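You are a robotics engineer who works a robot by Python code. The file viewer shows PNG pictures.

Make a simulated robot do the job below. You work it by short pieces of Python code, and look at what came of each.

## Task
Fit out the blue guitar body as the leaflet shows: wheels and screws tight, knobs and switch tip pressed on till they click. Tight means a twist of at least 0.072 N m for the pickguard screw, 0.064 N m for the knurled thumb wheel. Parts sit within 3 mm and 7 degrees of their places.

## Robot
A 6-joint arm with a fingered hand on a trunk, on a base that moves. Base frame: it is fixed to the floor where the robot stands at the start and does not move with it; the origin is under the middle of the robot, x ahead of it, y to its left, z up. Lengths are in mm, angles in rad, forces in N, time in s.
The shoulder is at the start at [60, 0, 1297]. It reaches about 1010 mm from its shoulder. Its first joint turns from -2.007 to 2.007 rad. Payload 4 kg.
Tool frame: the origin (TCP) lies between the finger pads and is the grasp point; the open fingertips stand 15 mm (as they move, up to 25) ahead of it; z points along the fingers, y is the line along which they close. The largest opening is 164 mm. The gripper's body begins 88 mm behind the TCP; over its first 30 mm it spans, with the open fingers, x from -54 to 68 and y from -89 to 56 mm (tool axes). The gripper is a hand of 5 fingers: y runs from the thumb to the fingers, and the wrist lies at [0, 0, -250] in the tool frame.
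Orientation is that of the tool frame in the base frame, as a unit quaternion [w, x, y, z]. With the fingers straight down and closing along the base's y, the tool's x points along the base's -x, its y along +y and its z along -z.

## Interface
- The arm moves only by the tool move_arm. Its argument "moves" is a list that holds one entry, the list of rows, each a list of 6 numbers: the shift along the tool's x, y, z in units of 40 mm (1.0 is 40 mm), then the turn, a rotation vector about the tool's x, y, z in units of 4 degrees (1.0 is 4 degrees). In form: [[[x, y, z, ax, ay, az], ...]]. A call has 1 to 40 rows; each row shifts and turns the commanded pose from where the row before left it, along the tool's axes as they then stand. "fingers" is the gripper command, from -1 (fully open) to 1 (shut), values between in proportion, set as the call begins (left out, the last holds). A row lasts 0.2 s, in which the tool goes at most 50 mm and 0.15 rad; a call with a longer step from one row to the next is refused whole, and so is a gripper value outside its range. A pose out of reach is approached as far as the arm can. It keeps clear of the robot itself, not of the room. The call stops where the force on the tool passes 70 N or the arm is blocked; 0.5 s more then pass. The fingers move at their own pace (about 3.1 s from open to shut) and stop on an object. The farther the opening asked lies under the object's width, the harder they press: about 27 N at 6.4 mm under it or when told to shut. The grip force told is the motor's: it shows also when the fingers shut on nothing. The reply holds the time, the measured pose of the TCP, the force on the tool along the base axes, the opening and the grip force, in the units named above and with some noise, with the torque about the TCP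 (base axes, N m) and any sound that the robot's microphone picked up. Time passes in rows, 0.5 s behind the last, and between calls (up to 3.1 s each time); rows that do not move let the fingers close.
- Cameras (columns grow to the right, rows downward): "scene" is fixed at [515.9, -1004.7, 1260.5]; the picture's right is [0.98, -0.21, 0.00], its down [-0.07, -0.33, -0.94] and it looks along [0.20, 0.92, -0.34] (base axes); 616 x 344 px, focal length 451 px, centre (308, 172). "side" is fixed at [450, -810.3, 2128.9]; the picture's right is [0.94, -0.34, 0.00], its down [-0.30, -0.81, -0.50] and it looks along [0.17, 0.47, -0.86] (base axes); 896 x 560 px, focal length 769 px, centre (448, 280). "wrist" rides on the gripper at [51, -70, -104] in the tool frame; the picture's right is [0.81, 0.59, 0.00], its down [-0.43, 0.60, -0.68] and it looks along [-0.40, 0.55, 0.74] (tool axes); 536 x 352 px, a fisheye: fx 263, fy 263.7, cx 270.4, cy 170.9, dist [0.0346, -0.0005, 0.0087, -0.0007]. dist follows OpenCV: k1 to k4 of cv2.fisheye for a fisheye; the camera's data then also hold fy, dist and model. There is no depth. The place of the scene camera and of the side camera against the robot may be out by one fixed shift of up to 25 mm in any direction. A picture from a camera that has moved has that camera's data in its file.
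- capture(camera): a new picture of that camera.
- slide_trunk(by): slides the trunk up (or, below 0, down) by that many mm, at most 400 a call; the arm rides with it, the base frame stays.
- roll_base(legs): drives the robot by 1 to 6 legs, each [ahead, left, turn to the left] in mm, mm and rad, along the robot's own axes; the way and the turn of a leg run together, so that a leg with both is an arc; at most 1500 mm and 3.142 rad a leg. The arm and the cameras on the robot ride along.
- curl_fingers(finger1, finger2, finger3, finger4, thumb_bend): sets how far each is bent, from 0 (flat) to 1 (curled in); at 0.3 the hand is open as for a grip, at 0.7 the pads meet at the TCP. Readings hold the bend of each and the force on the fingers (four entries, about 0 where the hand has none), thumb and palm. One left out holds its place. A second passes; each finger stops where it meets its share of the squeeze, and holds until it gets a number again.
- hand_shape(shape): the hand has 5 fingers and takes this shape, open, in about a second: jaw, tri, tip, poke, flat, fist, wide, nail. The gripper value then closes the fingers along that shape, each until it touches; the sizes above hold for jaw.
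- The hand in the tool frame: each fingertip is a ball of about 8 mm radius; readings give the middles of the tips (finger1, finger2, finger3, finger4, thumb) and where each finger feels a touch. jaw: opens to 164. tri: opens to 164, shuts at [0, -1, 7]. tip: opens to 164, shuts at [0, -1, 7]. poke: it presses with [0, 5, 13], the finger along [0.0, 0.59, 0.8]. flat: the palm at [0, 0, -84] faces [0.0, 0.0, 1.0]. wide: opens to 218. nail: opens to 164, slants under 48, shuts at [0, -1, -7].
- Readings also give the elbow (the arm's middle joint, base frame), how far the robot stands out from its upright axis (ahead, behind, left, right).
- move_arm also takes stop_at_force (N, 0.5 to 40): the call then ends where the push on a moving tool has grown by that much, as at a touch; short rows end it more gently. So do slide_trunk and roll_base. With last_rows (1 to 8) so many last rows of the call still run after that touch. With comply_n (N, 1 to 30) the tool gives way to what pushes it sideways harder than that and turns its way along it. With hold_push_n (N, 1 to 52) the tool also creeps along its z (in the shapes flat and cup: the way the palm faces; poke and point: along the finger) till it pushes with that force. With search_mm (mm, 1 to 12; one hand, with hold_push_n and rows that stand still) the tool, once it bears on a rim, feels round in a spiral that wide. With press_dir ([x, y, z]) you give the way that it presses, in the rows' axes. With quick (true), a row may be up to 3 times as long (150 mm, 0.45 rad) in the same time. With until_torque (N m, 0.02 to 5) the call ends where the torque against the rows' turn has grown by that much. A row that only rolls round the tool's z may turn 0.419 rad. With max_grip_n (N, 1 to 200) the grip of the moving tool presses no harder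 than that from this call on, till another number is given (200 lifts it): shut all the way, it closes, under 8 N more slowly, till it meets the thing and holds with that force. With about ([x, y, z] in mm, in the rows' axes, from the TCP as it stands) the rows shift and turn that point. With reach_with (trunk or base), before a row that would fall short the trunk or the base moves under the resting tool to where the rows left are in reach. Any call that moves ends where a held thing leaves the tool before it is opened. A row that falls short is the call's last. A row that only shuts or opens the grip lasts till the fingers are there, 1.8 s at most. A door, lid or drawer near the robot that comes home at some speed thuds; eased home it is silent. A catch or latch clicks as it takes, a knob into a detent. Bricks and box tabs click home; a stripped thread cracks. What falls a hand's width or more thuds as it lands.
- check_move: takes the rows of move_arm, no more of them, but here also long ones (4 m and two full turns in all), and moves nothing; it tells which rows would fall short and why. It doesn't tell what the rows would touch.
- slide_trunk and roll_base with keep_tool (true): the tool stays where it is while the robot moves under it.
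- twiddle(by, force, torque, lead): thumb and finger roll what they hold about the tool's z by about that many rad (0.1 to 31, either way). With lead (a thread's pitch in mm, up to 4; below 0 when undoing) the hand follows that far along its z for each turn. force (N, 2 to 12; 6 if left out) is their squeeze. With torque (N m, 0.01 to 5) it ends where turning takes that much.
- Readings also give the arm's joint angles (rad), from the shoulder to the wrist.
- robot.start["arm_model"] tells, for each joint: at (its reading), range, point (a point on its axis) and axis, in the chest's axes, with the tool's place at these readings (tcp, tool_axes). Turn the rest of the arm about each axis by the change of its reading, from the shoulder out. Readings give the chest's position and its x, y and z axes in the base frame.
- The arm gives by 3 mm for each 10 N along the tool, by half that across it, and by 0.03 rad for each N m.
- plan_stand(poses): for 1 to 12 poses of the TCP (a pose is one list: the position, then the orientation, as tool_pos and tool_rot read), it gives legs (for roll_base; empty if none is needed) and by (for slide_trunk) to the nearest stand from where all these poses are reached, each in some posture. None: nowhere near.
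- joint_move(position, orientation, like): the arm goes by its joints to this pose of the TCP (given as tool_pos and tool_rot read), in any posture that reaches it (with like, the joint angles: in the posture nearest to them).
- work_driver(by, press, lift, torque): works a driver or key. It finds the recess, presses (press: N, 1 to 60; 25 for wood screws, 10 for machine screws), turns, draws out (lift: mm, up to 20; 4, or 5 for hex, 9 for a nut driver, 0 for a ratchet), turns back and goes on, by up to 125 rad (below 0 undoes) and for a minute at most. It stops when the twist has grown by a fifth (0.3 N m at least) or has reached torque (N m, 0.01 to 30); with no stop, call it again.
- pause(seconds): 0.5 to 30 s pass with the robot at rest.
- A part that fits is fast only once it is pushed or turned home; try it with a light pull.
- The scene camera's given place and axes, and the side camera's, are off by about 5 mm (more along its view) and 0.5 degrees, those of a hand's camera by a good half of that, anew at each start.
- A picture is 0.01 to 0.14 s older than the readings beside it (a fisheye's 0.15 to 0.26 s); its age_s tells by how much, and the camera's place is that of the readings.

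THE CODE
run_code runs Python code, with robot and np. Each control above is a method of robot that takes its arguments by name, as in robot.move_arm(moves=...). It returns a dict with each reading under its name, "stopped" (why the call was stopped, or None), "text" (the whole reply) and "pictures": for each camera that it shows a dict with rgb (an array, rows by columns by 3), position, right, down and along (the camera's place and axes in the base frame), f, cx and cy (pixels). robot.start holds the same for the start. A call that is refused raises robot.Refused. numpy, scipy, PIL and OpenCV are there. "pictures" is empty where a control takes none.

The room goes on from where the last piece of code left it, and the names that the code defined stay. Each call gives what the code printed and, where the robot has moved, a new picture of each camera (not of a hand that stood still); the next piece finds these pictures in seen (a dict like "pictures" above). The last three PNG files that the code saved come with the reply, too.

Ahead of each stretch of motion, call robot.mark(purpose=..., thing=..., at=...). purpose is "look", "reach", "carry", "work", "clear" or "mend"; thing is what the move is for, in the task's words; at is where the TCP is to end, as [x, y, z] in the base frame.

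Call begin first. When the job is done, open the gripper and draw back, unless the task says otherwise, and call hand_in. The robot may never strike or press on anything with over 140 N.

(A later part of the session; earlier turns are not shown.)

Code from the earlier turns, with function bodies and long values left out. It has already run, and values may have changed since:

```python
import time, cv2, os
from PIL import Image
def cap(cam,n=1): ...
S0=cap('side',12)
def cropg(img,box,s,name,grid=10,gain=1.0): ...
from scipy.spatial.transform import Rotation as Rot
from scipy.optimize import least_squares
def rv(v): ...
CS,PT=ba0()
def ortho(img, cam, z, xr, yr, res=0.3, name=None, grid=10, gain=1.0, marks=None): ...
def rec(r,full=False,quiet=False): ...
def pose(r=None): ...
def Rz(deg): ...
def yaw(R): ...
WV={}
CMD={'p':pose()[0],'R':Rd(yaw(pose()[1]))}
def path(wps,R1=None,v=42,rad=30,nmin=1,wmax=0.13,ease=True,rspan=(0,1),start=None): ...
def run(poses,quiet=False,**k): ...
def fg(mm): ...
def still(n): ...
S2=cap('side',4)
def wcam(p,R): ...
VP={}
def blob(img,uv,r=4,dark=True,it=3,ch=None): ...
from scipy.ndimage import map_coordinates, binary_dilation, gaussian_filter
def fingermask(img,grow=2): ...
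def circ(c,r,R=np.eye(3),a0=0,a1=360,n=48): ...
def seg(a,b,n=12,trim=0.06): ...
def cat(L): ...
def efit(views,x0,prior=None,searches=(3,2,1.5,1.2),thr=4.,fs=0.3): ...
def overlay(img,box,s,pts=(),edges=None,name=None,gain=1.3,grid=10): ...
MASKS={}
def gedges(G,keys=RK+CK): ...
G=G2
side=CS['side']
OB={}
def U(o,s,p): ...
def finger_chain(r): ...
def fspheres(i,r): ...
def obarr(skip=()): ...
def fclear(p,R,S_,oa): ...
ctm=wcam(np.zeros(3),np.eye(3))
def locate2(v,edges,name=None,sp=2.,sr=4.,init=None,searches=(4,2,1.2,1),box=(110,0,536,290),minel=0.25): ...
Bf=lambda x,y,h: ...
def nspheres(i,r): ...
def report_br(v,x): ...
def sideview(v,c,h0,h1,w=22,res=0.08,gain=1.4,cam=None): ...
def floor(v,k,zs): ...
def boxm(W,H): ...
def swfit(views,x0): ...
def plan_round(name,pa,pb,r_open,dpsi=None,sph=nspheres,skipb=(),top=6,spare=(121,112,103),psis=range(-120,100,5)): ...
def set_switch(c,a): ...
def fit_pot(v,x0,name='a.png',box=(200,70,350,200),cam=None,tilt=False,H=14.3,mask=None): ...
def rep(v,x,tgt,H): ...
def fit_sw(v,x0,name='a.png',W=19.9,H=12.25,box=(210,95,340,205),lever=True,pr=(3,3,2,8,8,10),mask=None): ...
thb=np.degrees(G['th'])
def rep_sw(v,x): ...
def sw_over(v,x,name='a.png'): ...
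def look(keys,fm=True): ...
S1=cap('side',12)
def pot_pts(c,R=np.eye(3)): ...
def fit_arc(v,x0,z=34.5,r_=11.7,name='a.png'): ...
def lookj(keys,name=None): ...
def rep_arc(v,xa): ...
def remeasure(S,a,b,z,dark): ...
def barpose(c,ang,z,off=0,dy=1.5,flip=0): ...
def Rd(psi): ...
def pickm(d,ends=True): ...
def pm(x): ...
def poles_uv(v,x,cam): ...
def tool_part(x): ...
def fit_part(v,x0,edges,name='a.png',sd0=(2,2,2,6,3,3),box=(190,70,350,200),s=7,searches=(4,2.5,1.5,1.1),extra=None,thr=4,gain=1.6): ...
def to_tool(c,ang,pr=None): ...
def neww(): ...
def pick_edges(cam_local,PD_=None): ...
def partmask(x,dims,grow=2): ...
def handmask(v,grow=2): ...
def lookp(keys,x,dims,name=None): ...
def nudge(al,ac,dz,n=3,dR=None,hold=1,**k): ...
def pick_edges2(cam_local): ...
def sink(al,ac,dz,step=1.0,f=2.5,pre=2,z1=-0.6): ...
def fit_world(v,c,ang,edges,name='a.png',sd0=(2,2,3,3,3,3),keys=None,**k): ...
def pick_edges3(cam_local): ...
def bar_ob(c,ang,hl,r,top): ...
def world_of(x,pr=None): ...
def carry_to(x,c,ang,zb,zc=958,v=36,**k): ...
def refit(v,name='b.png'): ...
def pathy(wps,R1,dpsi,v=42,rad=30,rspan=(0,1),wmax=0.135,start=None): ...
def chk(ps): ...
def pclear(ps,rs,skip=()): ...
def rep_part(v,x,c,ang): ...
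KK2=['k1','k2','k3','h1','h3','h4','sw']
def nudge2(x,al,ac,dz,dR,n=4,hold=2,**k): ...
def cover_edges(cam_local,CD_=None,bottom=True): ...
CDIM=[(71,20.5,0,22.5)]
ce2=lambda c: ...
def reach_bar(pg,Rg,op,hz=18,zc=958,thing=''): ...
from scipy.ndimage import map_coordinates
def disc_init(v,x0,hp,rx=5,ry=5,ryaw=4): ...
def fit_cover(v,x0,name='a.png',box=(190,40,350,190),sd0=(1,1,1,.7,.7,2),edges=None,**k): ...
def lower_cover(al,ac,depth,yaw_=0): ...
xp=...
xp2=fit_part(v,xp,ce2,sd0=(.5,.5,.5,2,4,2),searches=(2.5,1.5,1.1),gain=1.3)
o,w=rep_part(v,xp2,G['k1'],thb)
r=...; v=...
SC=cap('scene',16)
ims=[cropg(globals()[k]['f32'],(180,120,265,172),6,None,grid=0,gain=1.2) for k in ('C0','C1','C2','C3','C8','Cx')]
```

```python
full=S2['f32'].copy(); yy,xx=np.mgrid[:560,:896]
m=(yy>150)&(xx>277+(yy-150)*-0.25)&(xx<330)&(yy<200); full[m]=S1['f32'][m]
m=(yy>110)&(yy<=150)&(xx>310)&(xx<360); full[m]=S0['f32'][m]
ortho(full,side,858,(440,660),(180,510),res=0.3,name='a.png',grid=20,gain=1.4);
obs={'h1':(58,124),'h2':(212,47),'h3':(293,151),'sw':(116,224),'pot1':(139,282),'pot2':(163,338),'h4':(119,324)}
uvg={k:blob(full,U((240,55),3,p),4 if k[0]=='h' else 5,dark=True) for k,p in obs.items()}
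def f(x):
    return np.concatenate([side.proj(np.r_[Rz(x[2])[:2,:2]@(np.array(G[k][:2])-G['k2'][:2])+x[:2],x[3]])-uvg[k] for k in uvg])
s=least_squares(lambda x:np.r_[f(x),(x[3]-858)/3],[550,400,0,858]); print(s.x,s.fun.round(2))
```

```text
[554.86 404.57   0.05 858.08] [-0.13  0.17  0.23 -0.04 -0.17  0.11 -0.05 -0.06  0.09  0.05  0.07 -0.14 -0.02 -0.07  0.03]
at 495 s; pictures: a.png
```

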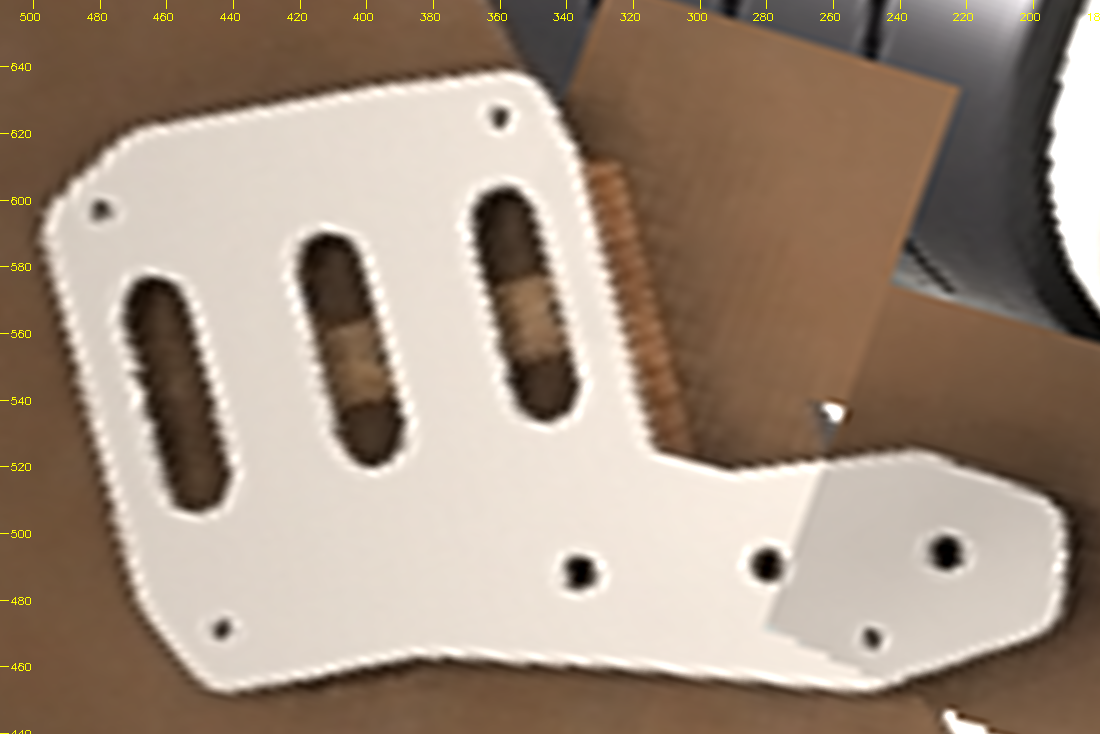

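```python
for r_ in (60,70,80,85,90,95,100,105,110,115,120): print(r_,np.round(finger_chain(r_),1).tolist())
PG0=s.x.copy()
px=[(42,235),(52,205),(135,130),(370,88),(515,70),(545,85),(580,155),(655,452),(730,470),(925,450),(1055,497),(1070,520),(1063,615),(1045,635),(870,692),(430,655),(215,693),(200,682),(135,595)]
OL=np.array([[660-.3*py_,510-.3*px_] for px_,py_ in px])
OLb=(OL-PG0[:2])@Rz(thb+PG0[2])[:2,:2]; print(OLb.round(1).tolist())
mm=np.zeros((800,600),np.uint8); cv2.fillPoly(mm,[np.round((OLb+[150,260])*2).astype(np.int32)],1)
for b_ in (-54,0,54): cv2.line(mm,(int((150-25)*2),int((260+b_)*2)),(int((150+25)*2),int((260+b_)*2)),0,44)
ys,xs=np.nonzero(mm); COM=np.array([xs.mean()/2-150,ys.mean()/2-260]); print(COM,len(xs)/4)
for k in ('sw','pot1','pot2','h1','h2','h3','h4'): print(k,(np.array(G[k][:2])-G['k2'][:2])@Rz(thb)[:2,:2])
for k in ('post1','post2','stud1','stud2'): print(k,(PT[k][:2]-G['k2'][:2])@Rz(thb)[:2,:2])
print(OB['tailp'],OB['post1'],OB['stud1'],OB['pegs'])
```

```text
60 [[60.0, 7.0, 8.0], [62.6, -2.0, 9.5], [66.2, -12.0, 8.5], [68.0, -40.0, 9.0], [50.0, -85.0, 10.0]]
70 [[70.0, 7.0, 8.0], [71.8, -2.0, 9.5], [74.1, -12.0, 8.5], [72.2, -40.0, 9.0], [50.0, -85.0, 10.0]]
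80 [[80.0, 7.0, 8.0], [80.9, -2.0, 9.5], [82.1, -12.0, 8.5], [76.4, -40.0, 9.0], [50.0, -85.0, 10.0]]
85 [[85.0, 7.0, 8.0], [85.4, -2.0, 9.5], [86.0, -12.0, 8.5], [78.5, -40.0, 9.0], [50.0, -85.0, 10.0]]
90 [[90.0, 7.0, 8.0], [90.0, -2.0, 9.5], [90.0, -12.0, 8.5], [80.6, -40.0, 9.0], [50.0, -85.0, 10.0]]
95 [[95.0, 4.1, 8.0], [94.1, -4.5, 9.5], [80.9, -43.1, 9.0], [55.0, -88.0, 10.0]]
100 [[100.0, 1.5, 8.0], [98.1, -6.8, 9.5], [81.9, -44.2, 9.0], [55.0, -88.0, 10.0]]
105 [[105.0, -1.6, 8.0], [102.2, -9.5, 9.5], [82.8, -45.3, 9.0], [55.0, -88.0, 10.0]]
110 [[110.0, -5.2, 8.0], [106.3, -12.8, 9.5], [83.7, -46.4, 9.0], [55.0, -88.0, 10.0]]
115 [[115.0, -8.9, 8.0], [110.4, -16.0, 9.5], [84.6, -47.6, 9.0], [55.0, -88.0, 10.0]]
120 [[120.0, -13.0, 8.0], [114.4, -19.8, 9.5], [85.6, -48.7, 9.0], [55.0, -88.0, 10.0]]
[[56.7, 81.2], [64.7, 76.1], [80.3, 46.3], [74.9, -25.1], [69.2, -68.5], [62.6, -76.1], [39.6, -81.0], [-52.3, -80.6], [-63.1, -101.0], [-71.9, -159.1], [-95.3, -193.4], [-103.1, -196.0], [-130.2, -186.9], [-134.7, -180.1], [-138.1, -125.0], [-94.3, 0.0], [-89.3, 65.3], [-84.9, 68.9], [-54.8, 81.2]]
[-35.27 -33.22] 30511.0
sw [-81.75 -49.71]
pot1 [ -93.62 -105.03]
pot2 [-103.31 -157.47]
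h1 [-71.87  58.06]
h2 [59.84 61.95]
h3 [ 55.94 -60.83]
h4 [-122.7  -129.68]
post1 [ -37.01 -101.86]
post2 [  37.22 -101.9 ]
stud1 [ -41.09 -145.42]
stud2 [  40.76 -145.35]
[(array([ 670.5, -128.7]), array([ 749.75, -108.25]), 10, 904)] [(array([663.6, -85.5]), array([663.6, -85.5]), 2.3, 913.2), (array([663.6, -85.5]), array([663.6, -85.5]), 10.8, 901.3)] [(array([ 670.5, -128.7]), array([ 670.5, -128.7]), 3.3, 908.2)] [(array([ 605.98, -256.91]), array([ 605.98, -256.91]), 9, 868), (array([ 869.85, -188.79]), array([ 869.85, -188.79]), 9, 868)]
at 495 s; pictures: none, as the robot has not moved
```

```python
from matplotlib.path import Path as MPath
def poly_d(Pt):
    A=OLb; B=np.roll(OLb,-1,0); e=B-A; t=np.clip(((Pt[:,None]-A)*e).sum(2)/(e*e).sum(1),0,1); C=A+t[...,None]*e; d=np.linalg.norm(Pt[:,None]-C,axis=2); j=d.argmin(1); k=np.arange(len(Pt))
    ins=np.array([cv2.pointPolygonTest(OLb.astype(np.float32),(float(p[0]),float(p[1])),False)>0 for p in Pt])
    return np.where(ins,-d[k,j],d[k,j]),C[k,j]
```

```text
Traceback (most recent call last):
  File "code234", line 1, in <module>
    from matplotlib.path import Path as MPath
ModuleNotFoundError: No module named 'matplotlib'
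at 495 s; pictures: none, as the robot has not moved
```

```python
from scipy.ndimage import distance_transform_edt
mo=np.zeros((1100,900),np.uint8); O_=np.array([250,320]); cv2.fillPoly(mo,[np.round((OLb+O_)*2*16).astype(np.int32)],1,shift=4)
DM=(distance_transform_edt(1-mo)-distance_transform_edt(mo))/2; DMs=gaussian_filter(DM,2); GY,GX=np.gradient(DMs,.5)
def dmap(Pt,M_=None): q=(np.atleast_2d(Pt)+O_)*2; return map_coordinates(DM if M_ is None else M_,[q[:,1],q[:,0]],order=1,mode='nearest')
def contact(c,az):
    d_=np.array([np.cos(np.radians(az)),np.sin(np.radians(az))]); rs=np.arange(135,30,-.5); dd=dmap(c+rs[:,None]*d_); j=np.argmax(dd<=8); r_=rs[j]; P_=c+r_*d_
    n=np.array([dmap(P_,GX)[0],dmap(P_,GY)[0]]); n/=np.linalg.norm(n); return r_,P_,np.degrees(np.arctan2(d_[0]*n[1]-d_[1]*n[0],d_@n))
def b2w(P_,c0=None): return (np.array(G['k2'][:2]) if c0 is None else c0)+Rz(thb)[:2,:2]@np.array(P_)
ob=obarr(('body',)); res=[]
for yaz in range(-180,180,3):
    for ca in range(-40,11,3):
        for cb in range(-40,21,3):
            c=np.array([ca,cb],float); C=[contact(c,yaz+o) for o in (36,-36,180)]
            rs=[c_[0] for c_ in C]
            if max(rs)>109 or max(rs)-min(rs)>8 or max(abs(c_[2]) for c_ in C)>33: continue
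            psi=yaz+thb-90; p_=np.r_[b2w(c),G['z']+9]; R_=Rd(psi)
            cl=[fclear(p_,R_,fspheres(i,r_+e_),ob) for i,r_ in ((1,rs[0]),(2,rs[1]),(4,rs[2])) for e_ in (0,5)]
            sp=[fclear(p_,R_,fspheres(i,119),ob) for i in (0,3)]
            so=[dmap(c+119*np.array([np.cos(np.radians(yaz+o)),np.sin(np.radians(yaz+o))]))[0] for o in (108,-108)]
            if min(cl)[0]>3: res.append((max(abs(c_[2]) for c_ in C)+max(rs),yaz,round(psi,1),ca,cb,rs,[round(c_[2]) for c_ in C],min(cl),sp,np.round(so).tolist()))
res.sort(key=lambda o:o[0]); seen_=set()
for o in res:
    if o[1] in seen_: continue
    seen_.add(o[1]); print(o)
```

```text
(np.float64(110.5), 135, np.float64(59.4), -4, -10, [np.float64(99.0), np.float64(100.0), np.float64(101.5)], [3, -9, -4], (13.5, 'pk1'), [(4.1, 'bridgep'), (51.2, 'pk1')], [7.0, 22.0])
(np.float64(112.01012795984555), 132, np.float64(56.4), -1, -7, [np.float64(102.5), np.float64(96.5), np.float64(101.5)], [10, -6, -8], (14.1, 'pk1'), [(4.9, 'bridgep'), (55.8, 'pk1')], [4.0, 27.0])
(np.float64(113.0), 138, np.float64(62.4), -4, -10, [np.float64(99.0), np.float64(101.0), np.float64(101.0)], [-11, -12, 1], (13.5, 'pk1'), [(1.7, 'bridgep'), (48.1, 'pk1')], [13.0, 19.0])
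(np.float64(117.6467191530991), -6, np.float64(-81.6), -4, -4, [np.float64(106.0), np.float64(105.0), np.float64(98.5)], [-12, 5, 3], (26.0, 'post2'), [(33.4, 'pk1'), (-1.5, 'bridgep')], [31.0, 12.0])
(np.float64(118.26221880399248), 141, np.float64(65.4), -4, -10, [np.float64(100.5), np.float64(102.0), np.float64(101.5)], [-16, -15, 2], (13.5, 'pk1'), [(0.1, 'bridgep'), (45.1, 'pk1')], [19.0, 17.0])
(np.float64(118.8157292684237), 9, np.float64(-66.6), -4, 20, [np.float64(94.5), np.float64(97.5), np.float64(99.0)], [12, 20, -18], (27.8, 'pk1'), [(48.1, 'pk1'), (-10.7, 'bridgep')], [45.0, 17.0])
(np.float64(120.54419907923655), 6, np.float64(-69.6), -4, 17, [np.float64(98.0), np.float64(99.0), np.float64(98.5)], [9, 22, -8], (29.3, 'pk1'), [(46.4, 'pk1'), (-11.9, 'bridgep')], [45.0, 19.0])
(np.float64(122.59006840720116), 144, np.float64(68.4), -7, -10, [np.float64(99.5), np.float64(104.0), np.float64(103.0)], [-18, -18, 19], (15.9, 'pk1'), [(0.9, 'bridgep'), (39.9, 'pk1')], [22.0, 14.0])
(np.float64(123.64952191409971), 126, np.float64(50.4), -4, -4, [np.float64(101.0), np.float64(93.0), np.float64(101.0)], [12, 0, -23], (4.9, 'post2'), [(8.3, 'pot1p'), (56.1, 'pk2')], [-11.0, 29.0])
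(np.float64(123.64952191409975), -18, np.float64(-93.6), -4, -4, [np.float64(95.5), np.float64(101.0), np.float64(101.0)], [-19, -23, 12], (4.9, 'post2'), [(34.9, 'pk1'), (8.3, 'pot1p')], [34.0, -11.0])
(np.float64(124.45944793681599), 3, np.float64(-72.6), -1, 17, [np.float64(95.0), np.float64(98.0), np.float64(100.5)], [-12, 24, -8], (30.5, 'pk1'), [(46.3, 'pk1'), (-11.1, 'bridgep')], [47.0, 17.0])
(np.float64(124.72870549375034), 150, np.float64(74.4), -7, 2, [np.float64(99.5), np.float64(95.0), np.float64(100.0)], [-24, -24, 25], (18.9, 'pk1'), [(-7.1, 'bridgep'), (36.6, 'pk1')], [33.0, 17.0])
(np.float64(124.73390231250121), 129, np.float64(53.4), -7, -10, [np.float64(97.5), np.float64(99.0), np.float64(97.5)], [9, -3, -26], (3.8, 'post2'), [(10.4, 'pot1p'), (52.7, 'pk2')], [-8.0, 24.0])
(np.float64(125.51218886913517), 147, np.float64(71.4), -4, -1, [np.float64(101.0), np.float64(96.0), np.float64(98.5)], [-21, -21, 25], (15.9, 'pk1'), [(-6.0, 'bridgep'), (40.0, 'pk1')], [30.0, 20.0])
(np.float64(126.23390231250121), -15, np.float64(-90.6), -7, -10, [np.float64(100.5), np.float64(97.5), np.float64(97.5)], [-22, -26, 9], (3.8, 'post2'), [(30.6, 'pk1'), (10.4, 'pot1p')], [28.0, -8.0])
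(np.float64(126.3941071207163), -9, np.float64(-84.6), -1, 2, [np.float64(100.0), np.float64(107.0), np.float64(101.0)], [-19, 8, 4], (27.3, 'post2'), [(38.4, 'pk1'), (-0.2, 'bridgep')], [39.0, 8.0])
(np.float64(127.04789876614443), -12, np.float64(-87.6), -4, -10, [np.float64(100.0), np.float64(99.5), np.float64(99.5)], [-26, -27, 3], (11.1, 'post2'), [(30.3, 'pk1'), (7.5, 'bridgep')], [27.0, 1.0])
(np.float64(127.50149907191899), 0, np.float64(-75.6), -1, 8, [np.float64(99.0), np.float64(99.5), np.float64(101.0)], [-9, 27, -2], (32.4, 'pk1'), [(40.5, 'pk1'), (-11.6, 'bridgep')], [40.0, 24.0])
(np.float64(128.4071832635298), -3, np.float64(-78.6), -1, -10, [np.float64(106.5), np.float64(99.0), np.float64(103.5)], [-22, 10, -16], (28.3, 'post2'), [(28.0, 'pk1'), (-1.0, 'bridgep')], [24.0, 22.0])
(np.float64(128.44189697735058), 153, np.float64(77.4), -7, 5, [np.float64(101.0), np.float64(94.0), np.float64(98.5)], [-27, -27, 18], (21.0, 'pk1'), [(-7.9, 'bridgep'), (36.3, 'pk1')], [32.0, 18.0])
(np.float64(130.93712256288393), 12, np.float64(-63.6), -7, 14, [np.float64(100.0), np.float64(98.5), np.float64(100.5)], [21, 22, -30], (25.8, 'pk1'), [(45.4, 'pk1'), (-11.9, 'bridgep')], [38.0, 24.0])
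(np.float64(131.67754755674164), 156, np.float64(80.4), -10, 8, [np.float64(99.5), np.float64(93.0), np.float64(100.5)], [-31, -22, 17], (25.1, 'pk1'), [(-9.2, 'bridgep'), (35.1, 'pk1')], [30.0, 20.0])
at 495 s; pictures: none, as the robot has not moved
```

```python
GC=np.array([-4.,-10.]); GPSI=135.5+thb-90
print([contact(GC,135.5+o) for o in (36,-36,180,108,-108)])
pg=np.r_[b2w(GC,PG0[:2]),858.]; Rg=Rd(GPSI)
p0=CMD['p'].copy()
ps=[(p0+[0,0,6],CMD['R']),(p0+[0,0,24],CMD['R'])]
ps+=pathy([np.r_[p0[:2],965],np.r_[pg[:2],945],pg+[0,0,42]],Rg,GPSI-yaw(CMD['R']),v=42,rad=25,wmax=0.146,start=ps[-1])+[(pg+[0,0,40],Rg)]
print(len(ps),GPSI-yaw(CMD['R']),pg); chk(ps); print(pclear(ps,(119,50,50,119,50)))
```

```text
[(np.float64(99.0), array([-101.91,    4.63]), np.float64(-0.5415079954356415)), (np.float64(100.0), array([-20.5 ,  88.63]), np.float64(-9.500000000000004)), (np.float64(101.5), array([ 68.39, -81.14]), np.float64(-1.739580089672424)), (np.float64(135.0), array([ -64.24, -130.82]), np.float64(110.35109837046602)), (np.float64(103.5), array([87.81, 37.79]), np.float64(-28.602171842872444))]
31 225.1213480138541 [553.47 393.88 858.  ]
every row is in reach
fingertips at the last pose, as now bent (base frame): [[528.0, 278.0, 907.0], [531.0, 392.0, 888.0], [544.0, 415.0, 888.0], [640.0, 472.0, 905.0], [572.0, 383.0, 888.0]]
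[(-1.8, 'pk2'), (16.0, 'pk2'), (19.9, 'pk2'), (31.6, 'pk2'), (43.9, 'pk2'), (47.9, 'pk1'), (45.4, 'pk1'), (44.5, 'pk1'), (44.6, 'pk1'), (50.2, 'pk1'), (57.2, 'body'), (64.0, 'body'), (61.8, 'pk1'), (61.3, 'pk1'), (64.8, 'pk1'), (68.6, 'body'), (72.4, 'body'), (83.3, 'body'), (100.0, 'body'), (120.8, 'body'), (142.3, 'body'), (153.5, 'body'), (166.0, 'body'), (179.7, 'body'), (194.5, 'body'), (208.4, 'body'), (202.0, 'body'), (184.9, 'body'), (170.5, 'body'), (159.4, 'body'), (159.1, 'body')]
at 495 s; pictures: scene, wrist, side
```

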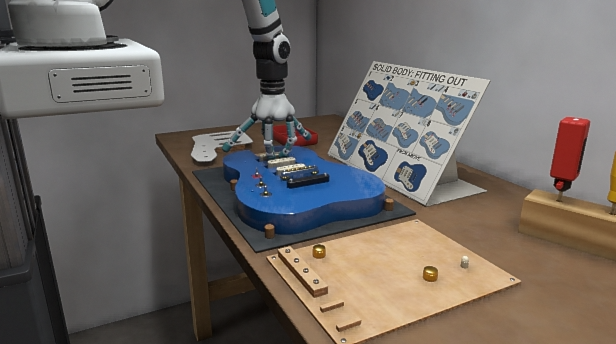

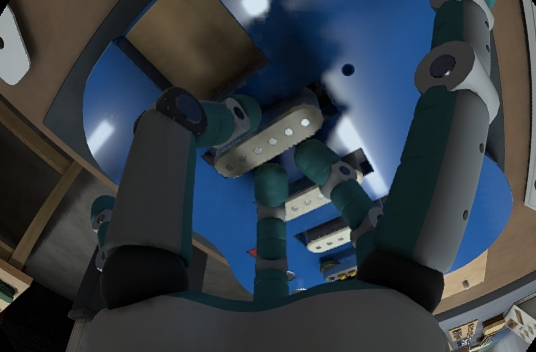

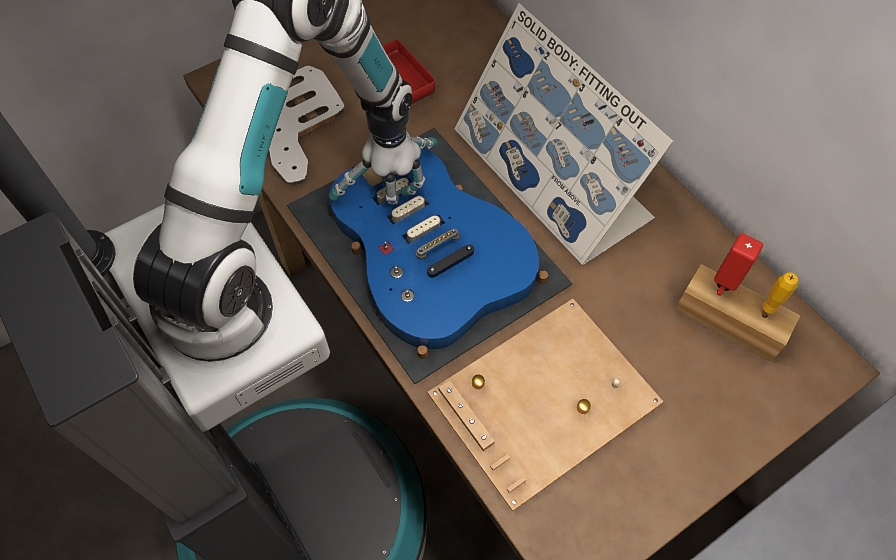

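```python
GPSI=136.5+thb-90; Rg=Rd(GPSI)
ps=[(p0+[0,0,9],CMD['R']),(p0+[0,0,27],CMD['R'])]
ps+=pathy([np.r_[p0[:2],965],np.r_[pg[:2],945],pg+[0,0,42]],Rg,GPSI-yaw(CMD['R']),v=42,rad=25,wmax=0.146,start=ps[-1])+[(pg+[0,0,40],Rg)]
robot.mark(purpose="reach",thing="pickguard",at=pg.tolist())
r=run(ps,fingers=-1)
r=rec(robot.hand_shape(shape='wide')); print(r['fingertips'])
v=neww(); cropg(WV[v]['f32'],(0,0,536,352),2,'a.png',grid=20);
```

```text
{'t': 501.7, 'tool_pos': [551.3, 394.7, 895.9], 'tool_rot': [0.0, -0.508, 0.861, -0.004], 'wrist_force': [0.0, 0.3, -0.6], 'wrist_torque': [-0.03, -0.01, 0.01], 'finger_gap': 164.1, 'finger_force': 0.1, 'stopped': None}
   >> ["joints allow a turn about the tool's z of: [4.363, -1.571]"]
   err [-2.17  0.82 -2.1 ] [-0.4  -0.23  0.16] tips [[112.8, -36.4, -11.9], [52.5, 73.6, 6.6], [-53.2, 72.6, 5.2], [-112.4, -37.2, -10.8], [0.0, -89.3, 6.8]] ff [0.0, 0.0, 0.0, 0.1, 0.0, 0.0]
{'t': 502.6, 'tool_pos': [551.4, 394.6, 896.0], 'tool_rot': [0.001, -0.506, 0.863, -0.004], 'wrist_force': [-0.1, -0.2, 0.9], 'wrist_torque': [-0.01, 0.04, 0.0], 'finger_gap': 217.7, 'finger_force': 0.0, 'stopped': None}
[[112.8, -36.4, -11.9], [69.0, 94.5, -11.0], [-68.9, 95.5, -10.7], [-112.4, -37.2, -10.8], [-0.1, -117.2, -13.2]]
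at 503 s; pictures: scene, wrist, side, a.png
```

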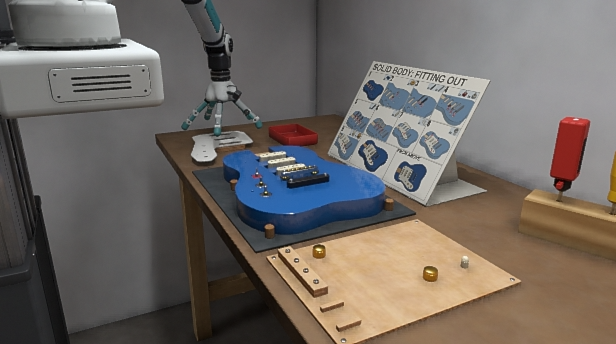

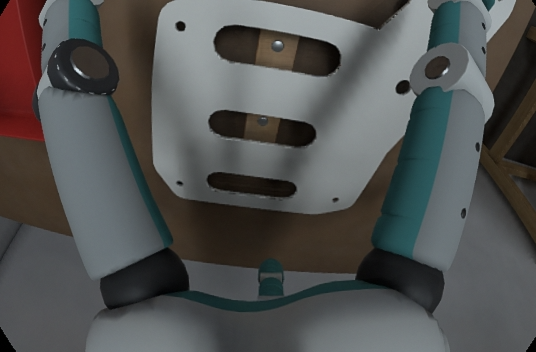

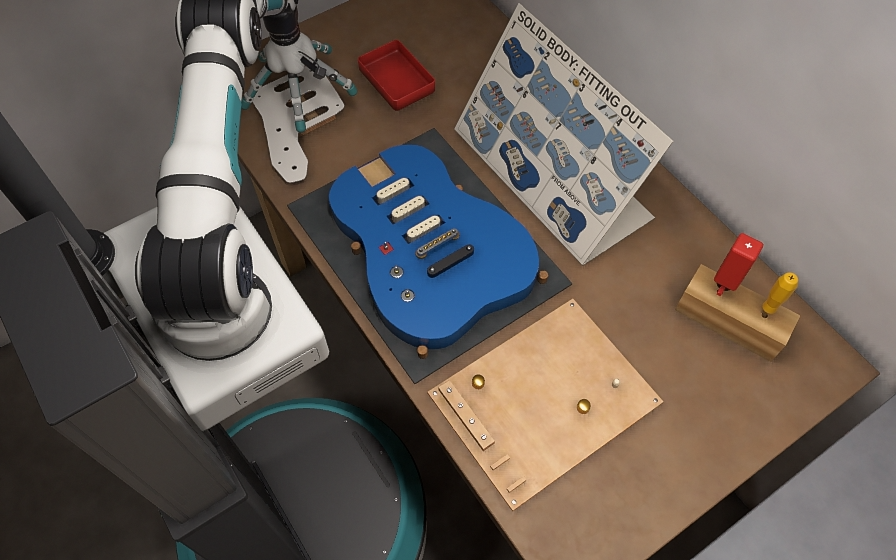

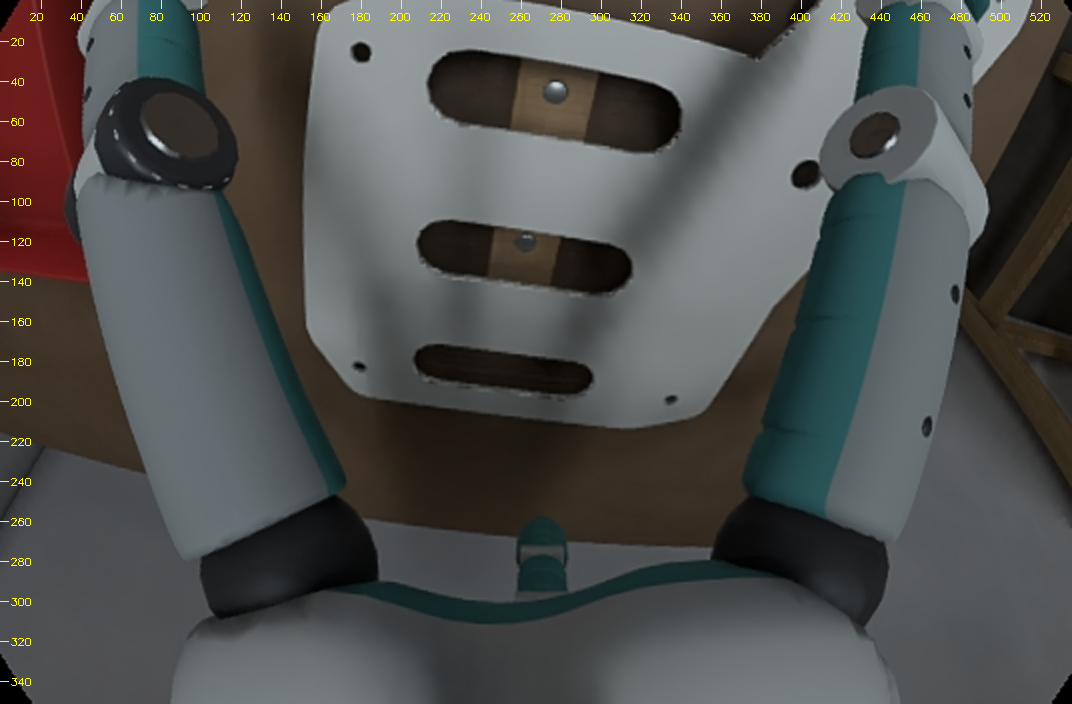

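```python
GH={k:(np.array(G[k][:2])-G['k2'][:2])@Rz(thb)[:2,:2] for k in ('sw','pot1','pot2','h1','h2','h3','h4')}
def stadium(c,L,Wd,z,n=14,m=9):
    h=L/2-Wd/2; c=np.r_[c[:2],z]
    return cat([seg(c+[-h,-Wd/2,0],c+[h,-Wd/2,0],n,0.03),circ(c+[h,0,0],Wd/2,a0=-80,a1=80,n=m),seg(c+[h,Wd/2,0],c+[-h,Wd/2,0],n,0.03),circ(c+[-h,0,0],Wd/2,a0=100,a1=260,n=m)])
def hole_sil(E,cl,t):
    """a hole's dark outline: top edge on the camera's side, bottom edge on the far side"""
    P_,T=E; n=np.c_[T[:,1],-T[:,0]]; far=((P_[:,:2]-cl[:2])*n).sum(1)>0; P_=P_.copy(); P_[far,2]-=t; return P_,T
def guard_edges(cl,d,H=None,keys=('h1','h2','h3','sw')):
    L,Wd,t,rh,rs=d; H=H or GH
    E=[hole_sil(stadium([0,b_],L,Wd,0),cl,t) for b_ in (-54,0,54)]
    E+=[circ(np.r_[H[k],0],rh if k[0]=='h' else rs,n=14) for k in keys]
    return cat(E)
cam=wcam(*WV[v]['pose']); img=WV[v]['f32']
def gm(x):
    R_=rv(np.r_[x[4:6],0]/100)@Rz(x[3]); H={k:x[11+2*j:13+2*j] for j,k in enumerate(('h1','h2','h3','sw'))}
    E=guard_edges(R_.T@(cam.c-x[:3]),x[6:11],H); return cam,E[0]@R_.T+x[:3],E[1]@R_.T
x0=np.r_[PG0[:2],858,thb,0,0,72,22,2,3,5,np.concatenate([GH[k] for k in ('h1','h2','h3','sw')])]
x,sd,D,rms=efit([(np.clip(img*1.3,0,300),fingermask(img),gm)],x0,prior=lambda x:(x-x0)/np.r_[4,4,4,2,.5,.5,3,2,1.5,1,1,[.7]*8],searches=(6,4,2,1.2,1),thr=5)
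print(x,sd,rms); overlay(img,(140,0,430,225),4,[cam.proj(gm(x)[1])],D[0],name='a.png',gain=1.5)
S=cap('side',12); ortho(S['f32'],side,901.3,(570,780),(-180,120),res=0.25,name='b.png',grid=20,gain=1.0,marks=[np.r_[G[k][:2]]+Rz(thb)[:2,0]*t for k in ('k1','k2','k3') for t in (-26,26)]);
```

```text
[552.27 405.22 858.81  14.33  -0.43  -0.22  73.03  22.46   2.3    2.74   5.14 -71.95  57.93  58.95  61.85  55.69 -61.2  -81.46 -50.33] [0.07 0.1  0.17 0.06 0.22 0.23 0.18 0.13 0.21 0.05 0.09 0.2  0.25 0.17 0.23 0.15 0.1  0.22 0.14] 0.2574743618780244
at 503 s; pictures: a.png, b.png
```

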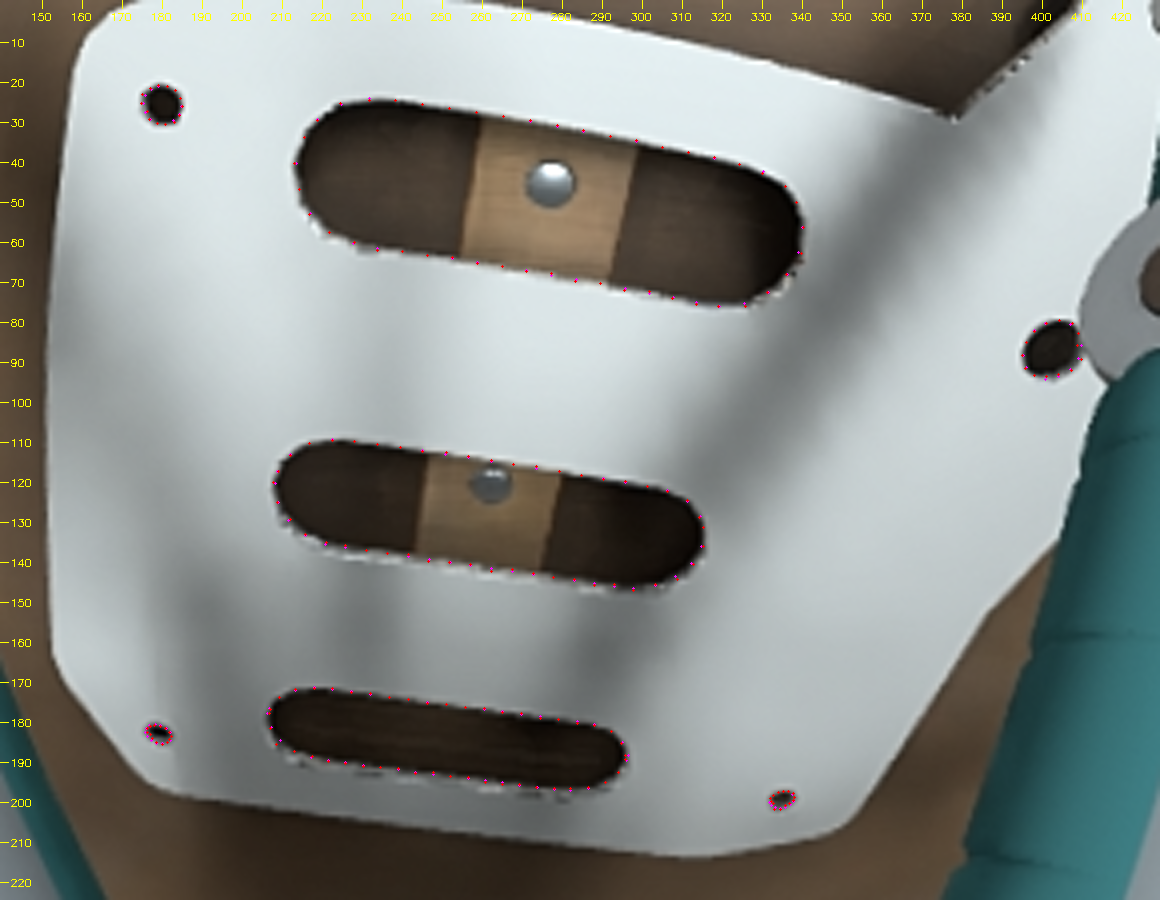

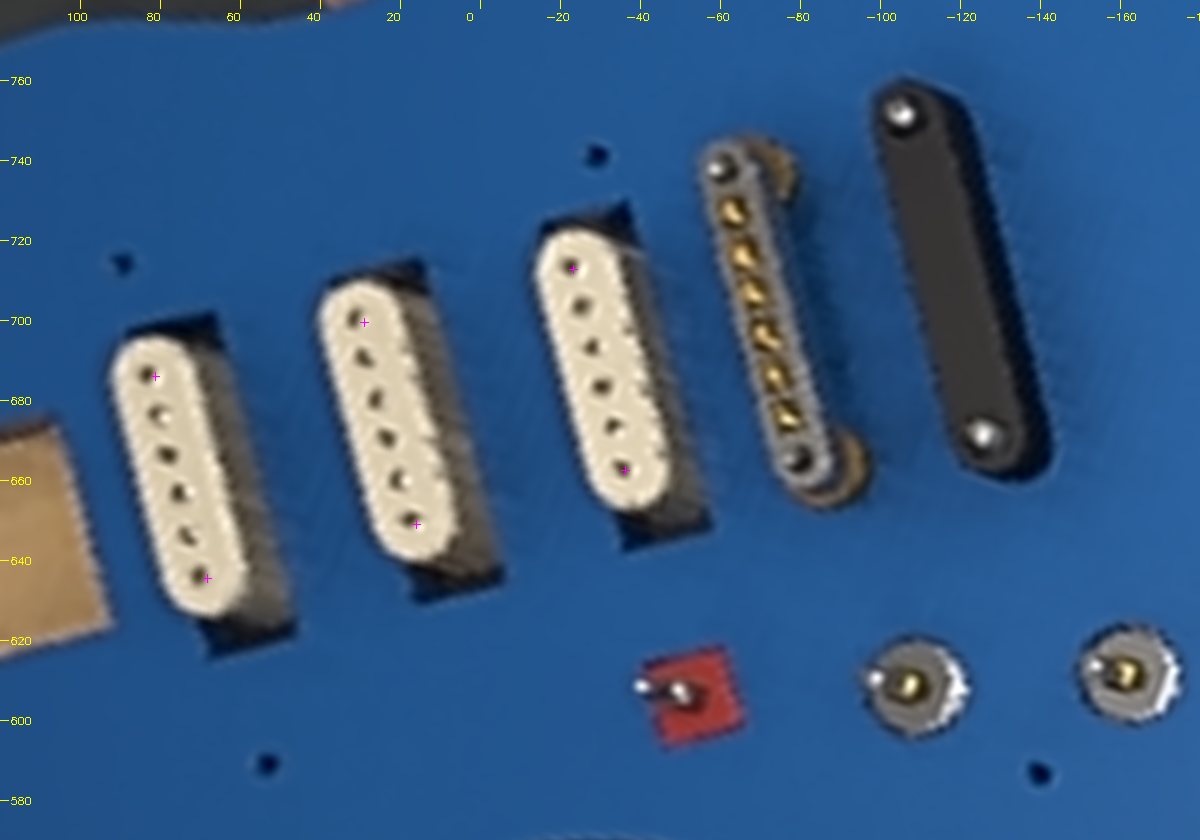

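```python
GD=np.array([73,22.5,2.3,2.74,5.14]); xg_=x.copy()
for j,k in enumerate(('h1','h2','h3','sw')): GH[k]=x[11+2*j:13+2*j].copy()
Rgw=rv(np.r_[x[4:6],0]/100)@Rz(x[3]); OL3=np.c_[OLb,np.zeros(len(OLb))]
Eo=cat([seg(OL3[i],OL3[(i+1)%len(OL3)],max(2,int(np.linalg.norm(OL3[i]-OL3[(i+1)%len(OL3)])/4)),0) for i in range(len(OL3))])
overlay(img,(140,0,430,225),4,[cam.proj(Eo[0]@Rgw.T+x[:3])],None,name='a.png',gain=1.5)
pg=np.r_[b2w(GC,x[:2]),858.6]; print(pg)
ps=path([pg+[0,0,12],pg],Rg,v=8,rad=5); r=run(ps+[ps[-1]]*2)
def fit_guard(v,x0,name='b.png',sd0=(3,3,3,2,2,2),searches=(4,2.5,1.5,1.1),keys=('h1','h2','h3','sw'),mask=None,edges=None,box=(110,0,450,260)):
    img=WV[v]['f32']; m=fingermask(img) if mask is None else mask; x0=np.array(x0,float)
    def fn(x):
        t,Rp=guard_pose(x); E=(edges or guard_edges)(Rp.T@(ctm.c-t),GD,keys=keys); return ctm,E[0]@Rp.T+t,E[1]@Rp.T
    x,sd,D,rms=efit([(np.clip(img*1.3,0,300),m,fn)],x0,prior=lambda x:(x-x0)/np.array(sd0),searches=searches,thr=5)
    print('guard',x,sd,'rms %.2f n %d'%(rms,D[0][1].sum()))
    if name: overlay(img,box,3,[ctm.proj(fn(x)[1])],D[0],name=name,gain=1.4,grid=20)
    return x
RG0=Rd(GPSI).T@Rz(thb)
def guard_pose(x): return np.array(x[:3]),rv(np.array(x[3:6])/100)@RG0
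def guard_to_tool(c,Rw,pr=None):
    p,R=pr or pose(); return np.r_[R.T@(np.array(c)-p),100*Rot.from_matrix(R.T@Rw@RG0.T).as_rotvec()]
v=neww(); xg=fit_guard(v,guard_to_tool(x[:3],Rgw)); t,Rp=guard_pose(xg); print('hand centre on guard',-Rp.T@t)
```

```text
[550.88 394.54 858.6 ]
{'t': 504.8, 'tool_pos': [552.0, 394.8, 855.3], 'tool_rot': [0.001, -0.506, 0.863, -0.004], 'wrist_force': [0.7, 0.8, 0.2], 'wrist_torque': [-0.01, 0.01, -0.04], 'finger_gap': 217.6, 'finger_force': 0.0, 'stopped': None}
   >> ['mean force: [-0.12, 0.23, -0.2]', "joints allow a turn about the tool's z of: [4.363, -1.571]"]
   err [ 1.12  0.26 -3.3 ] [-0.34 -0.33 -0.15] tips [[112.8, -36.4, -11.9], [70.1, 95.4, -10.3], [-70.0, 94.8, -10.8], [-112.4, -37.2, -10.8], [-0.1, -117.2, -13.2]] ff [0.0, 0.0, 0.1, 0.1, 0.1, 0.0]
guard [-9.98  3.49 -2.44 -0.91 -0.04 -0.27] [0.04 0.04 0.06 0.1  0.1  0.06] rms 0.25 n 172
hand centre on guard [-4.35 -9.65 -2.4 ]
at 505 s; pictures: scene, wrist, side, a.png, b.png
```

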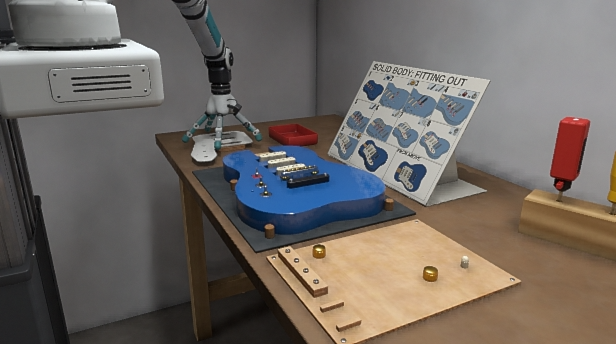

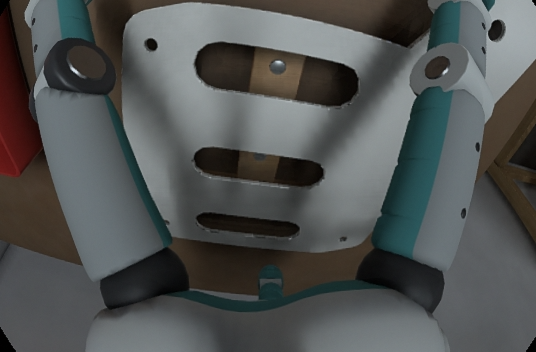

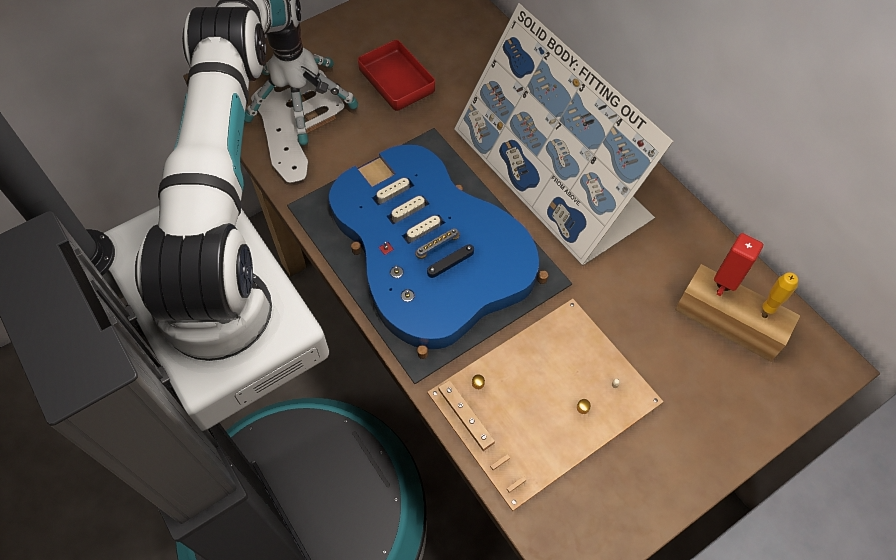

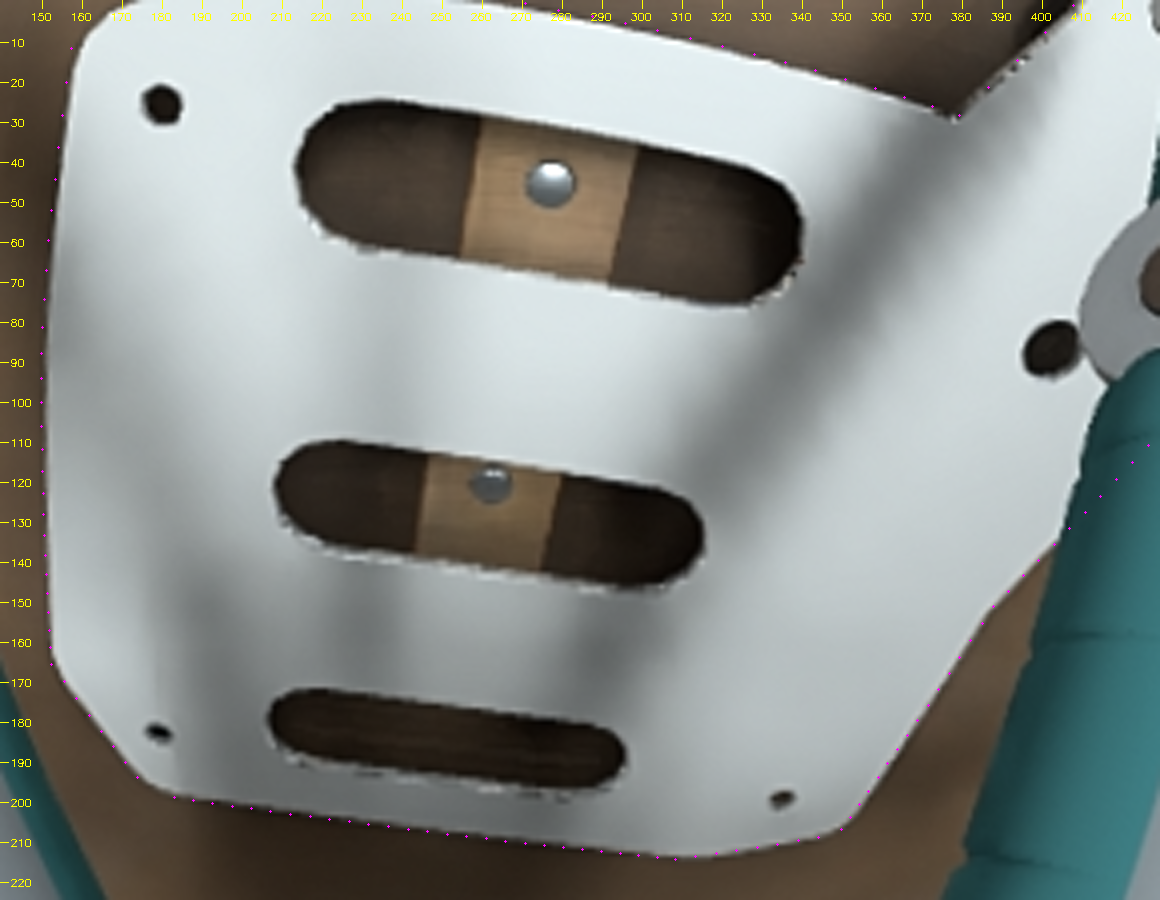

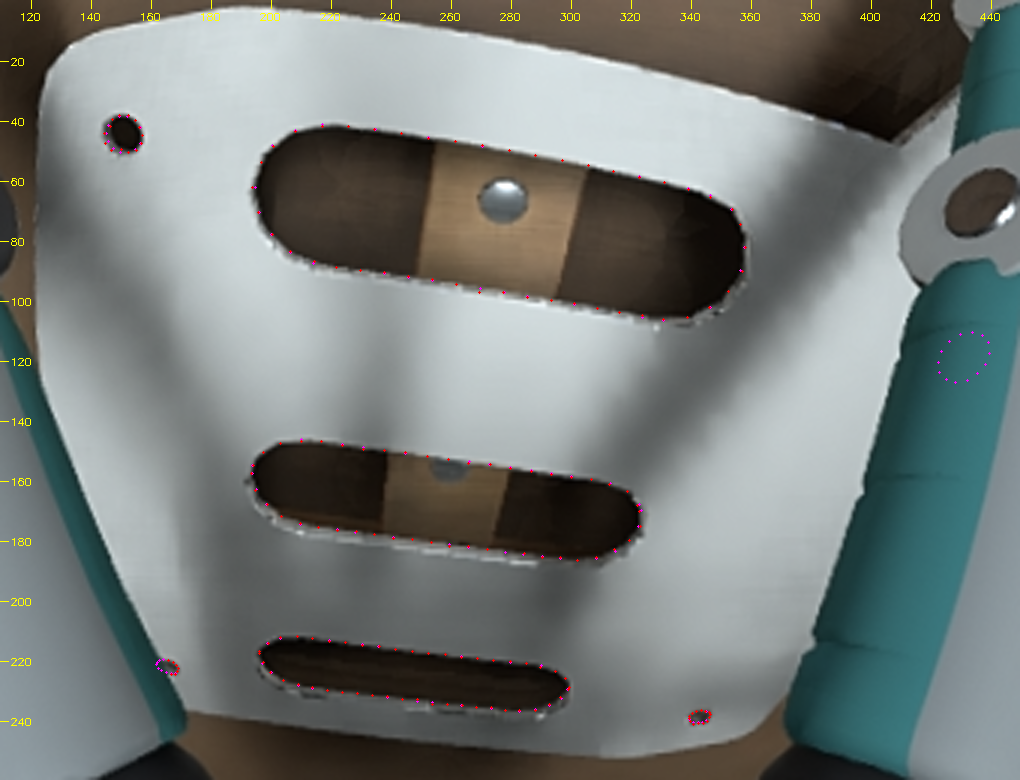

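```python
def fgw(mm): return float(1-2*mm/218.)
R1=CMD['R']@rv(np.array([-0.7,0,0])/100); p1=CMD['p']+[0,0,0.6]
r=run([(p1,R1)]*7,fingers=fgw(176),max_grip_n=10)
tp=np.array(r['fingertips']); print(np.hypot(tp[:,0],tp[:,1]),tp[:,2],r['bend'])
v=neww(); xg=fit_guard(v,xg+[0,0,1.5,0,0,0]); t,Rp=guard_pose(xg); print('hand centre on guard',-Rp.T@t); print(((tp-t)@Rp).round(1), dmap(((tp-t)@Rp)[:,:2]))
```

```text
{'t': 506.5, 'tool_pos': [551.6, 395.3, 857.1], 'tool_rot': [-0.003, -0.506, 0.863, 0.0], 'wrist_force': [0.5, -0.4, 2.6], 'wrist_torque': [0.11, 0.02, -0.08], 'finger_gap': 178.0, 'finger_force': 9.4, 'stopped': None}
   >> ['mean force: [-0.09, -0.01, 0.88]', 'touch: [[78.5, -22.9, -0.3], [55.2, 74.0, -2.7], [-51.5, 75.3, -1.9], [-86.7, -27.0, -2.6], [-2.4, -92.5, -3.1]]', "joints allow a turn about the tool's z of: [4.363, -1.571]"]
   err [ 0.72  0.76 -2.1 ] [-0.37 -0.05 -0.15] tips [[81.5, -27.0, 6.3], [59.6, 80.1, 1.0], [-57.4, 78.6, 1.2], [-91.2, -30.5, 2.2], [-0.8, -97.0, 1.4]] ff [2.4, 10.2, 7.8, 7.7, 8.6, 0.0]
[85.86 99.84 97.33 96.16 97.  ] [6.3 1.  1.2 2.2 1.4] [0.32, 0.23, 0.25, 0.25, 0.22]
guard [-8.57  6.01 -1.79  0.02 -0.44 -4.43] [0.04 0.04 0.07 0.11 0.11 0.07] rms 0.27 n 171
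hand centre on guard [ -2.   -10.27  -1.76]
[[ -41.9  -86.3   -7.7]
 [-100.5    6.    -2.5]
 [ -15.3   86.1   -3.2]
 [  84.8   31.1   -4.4]
 [  65.9  -79.5   -3.2]] [5.8  6.51 5.14 5.31 4.92]
at 507 s; pictures: scene, wrist, side, b.png
```

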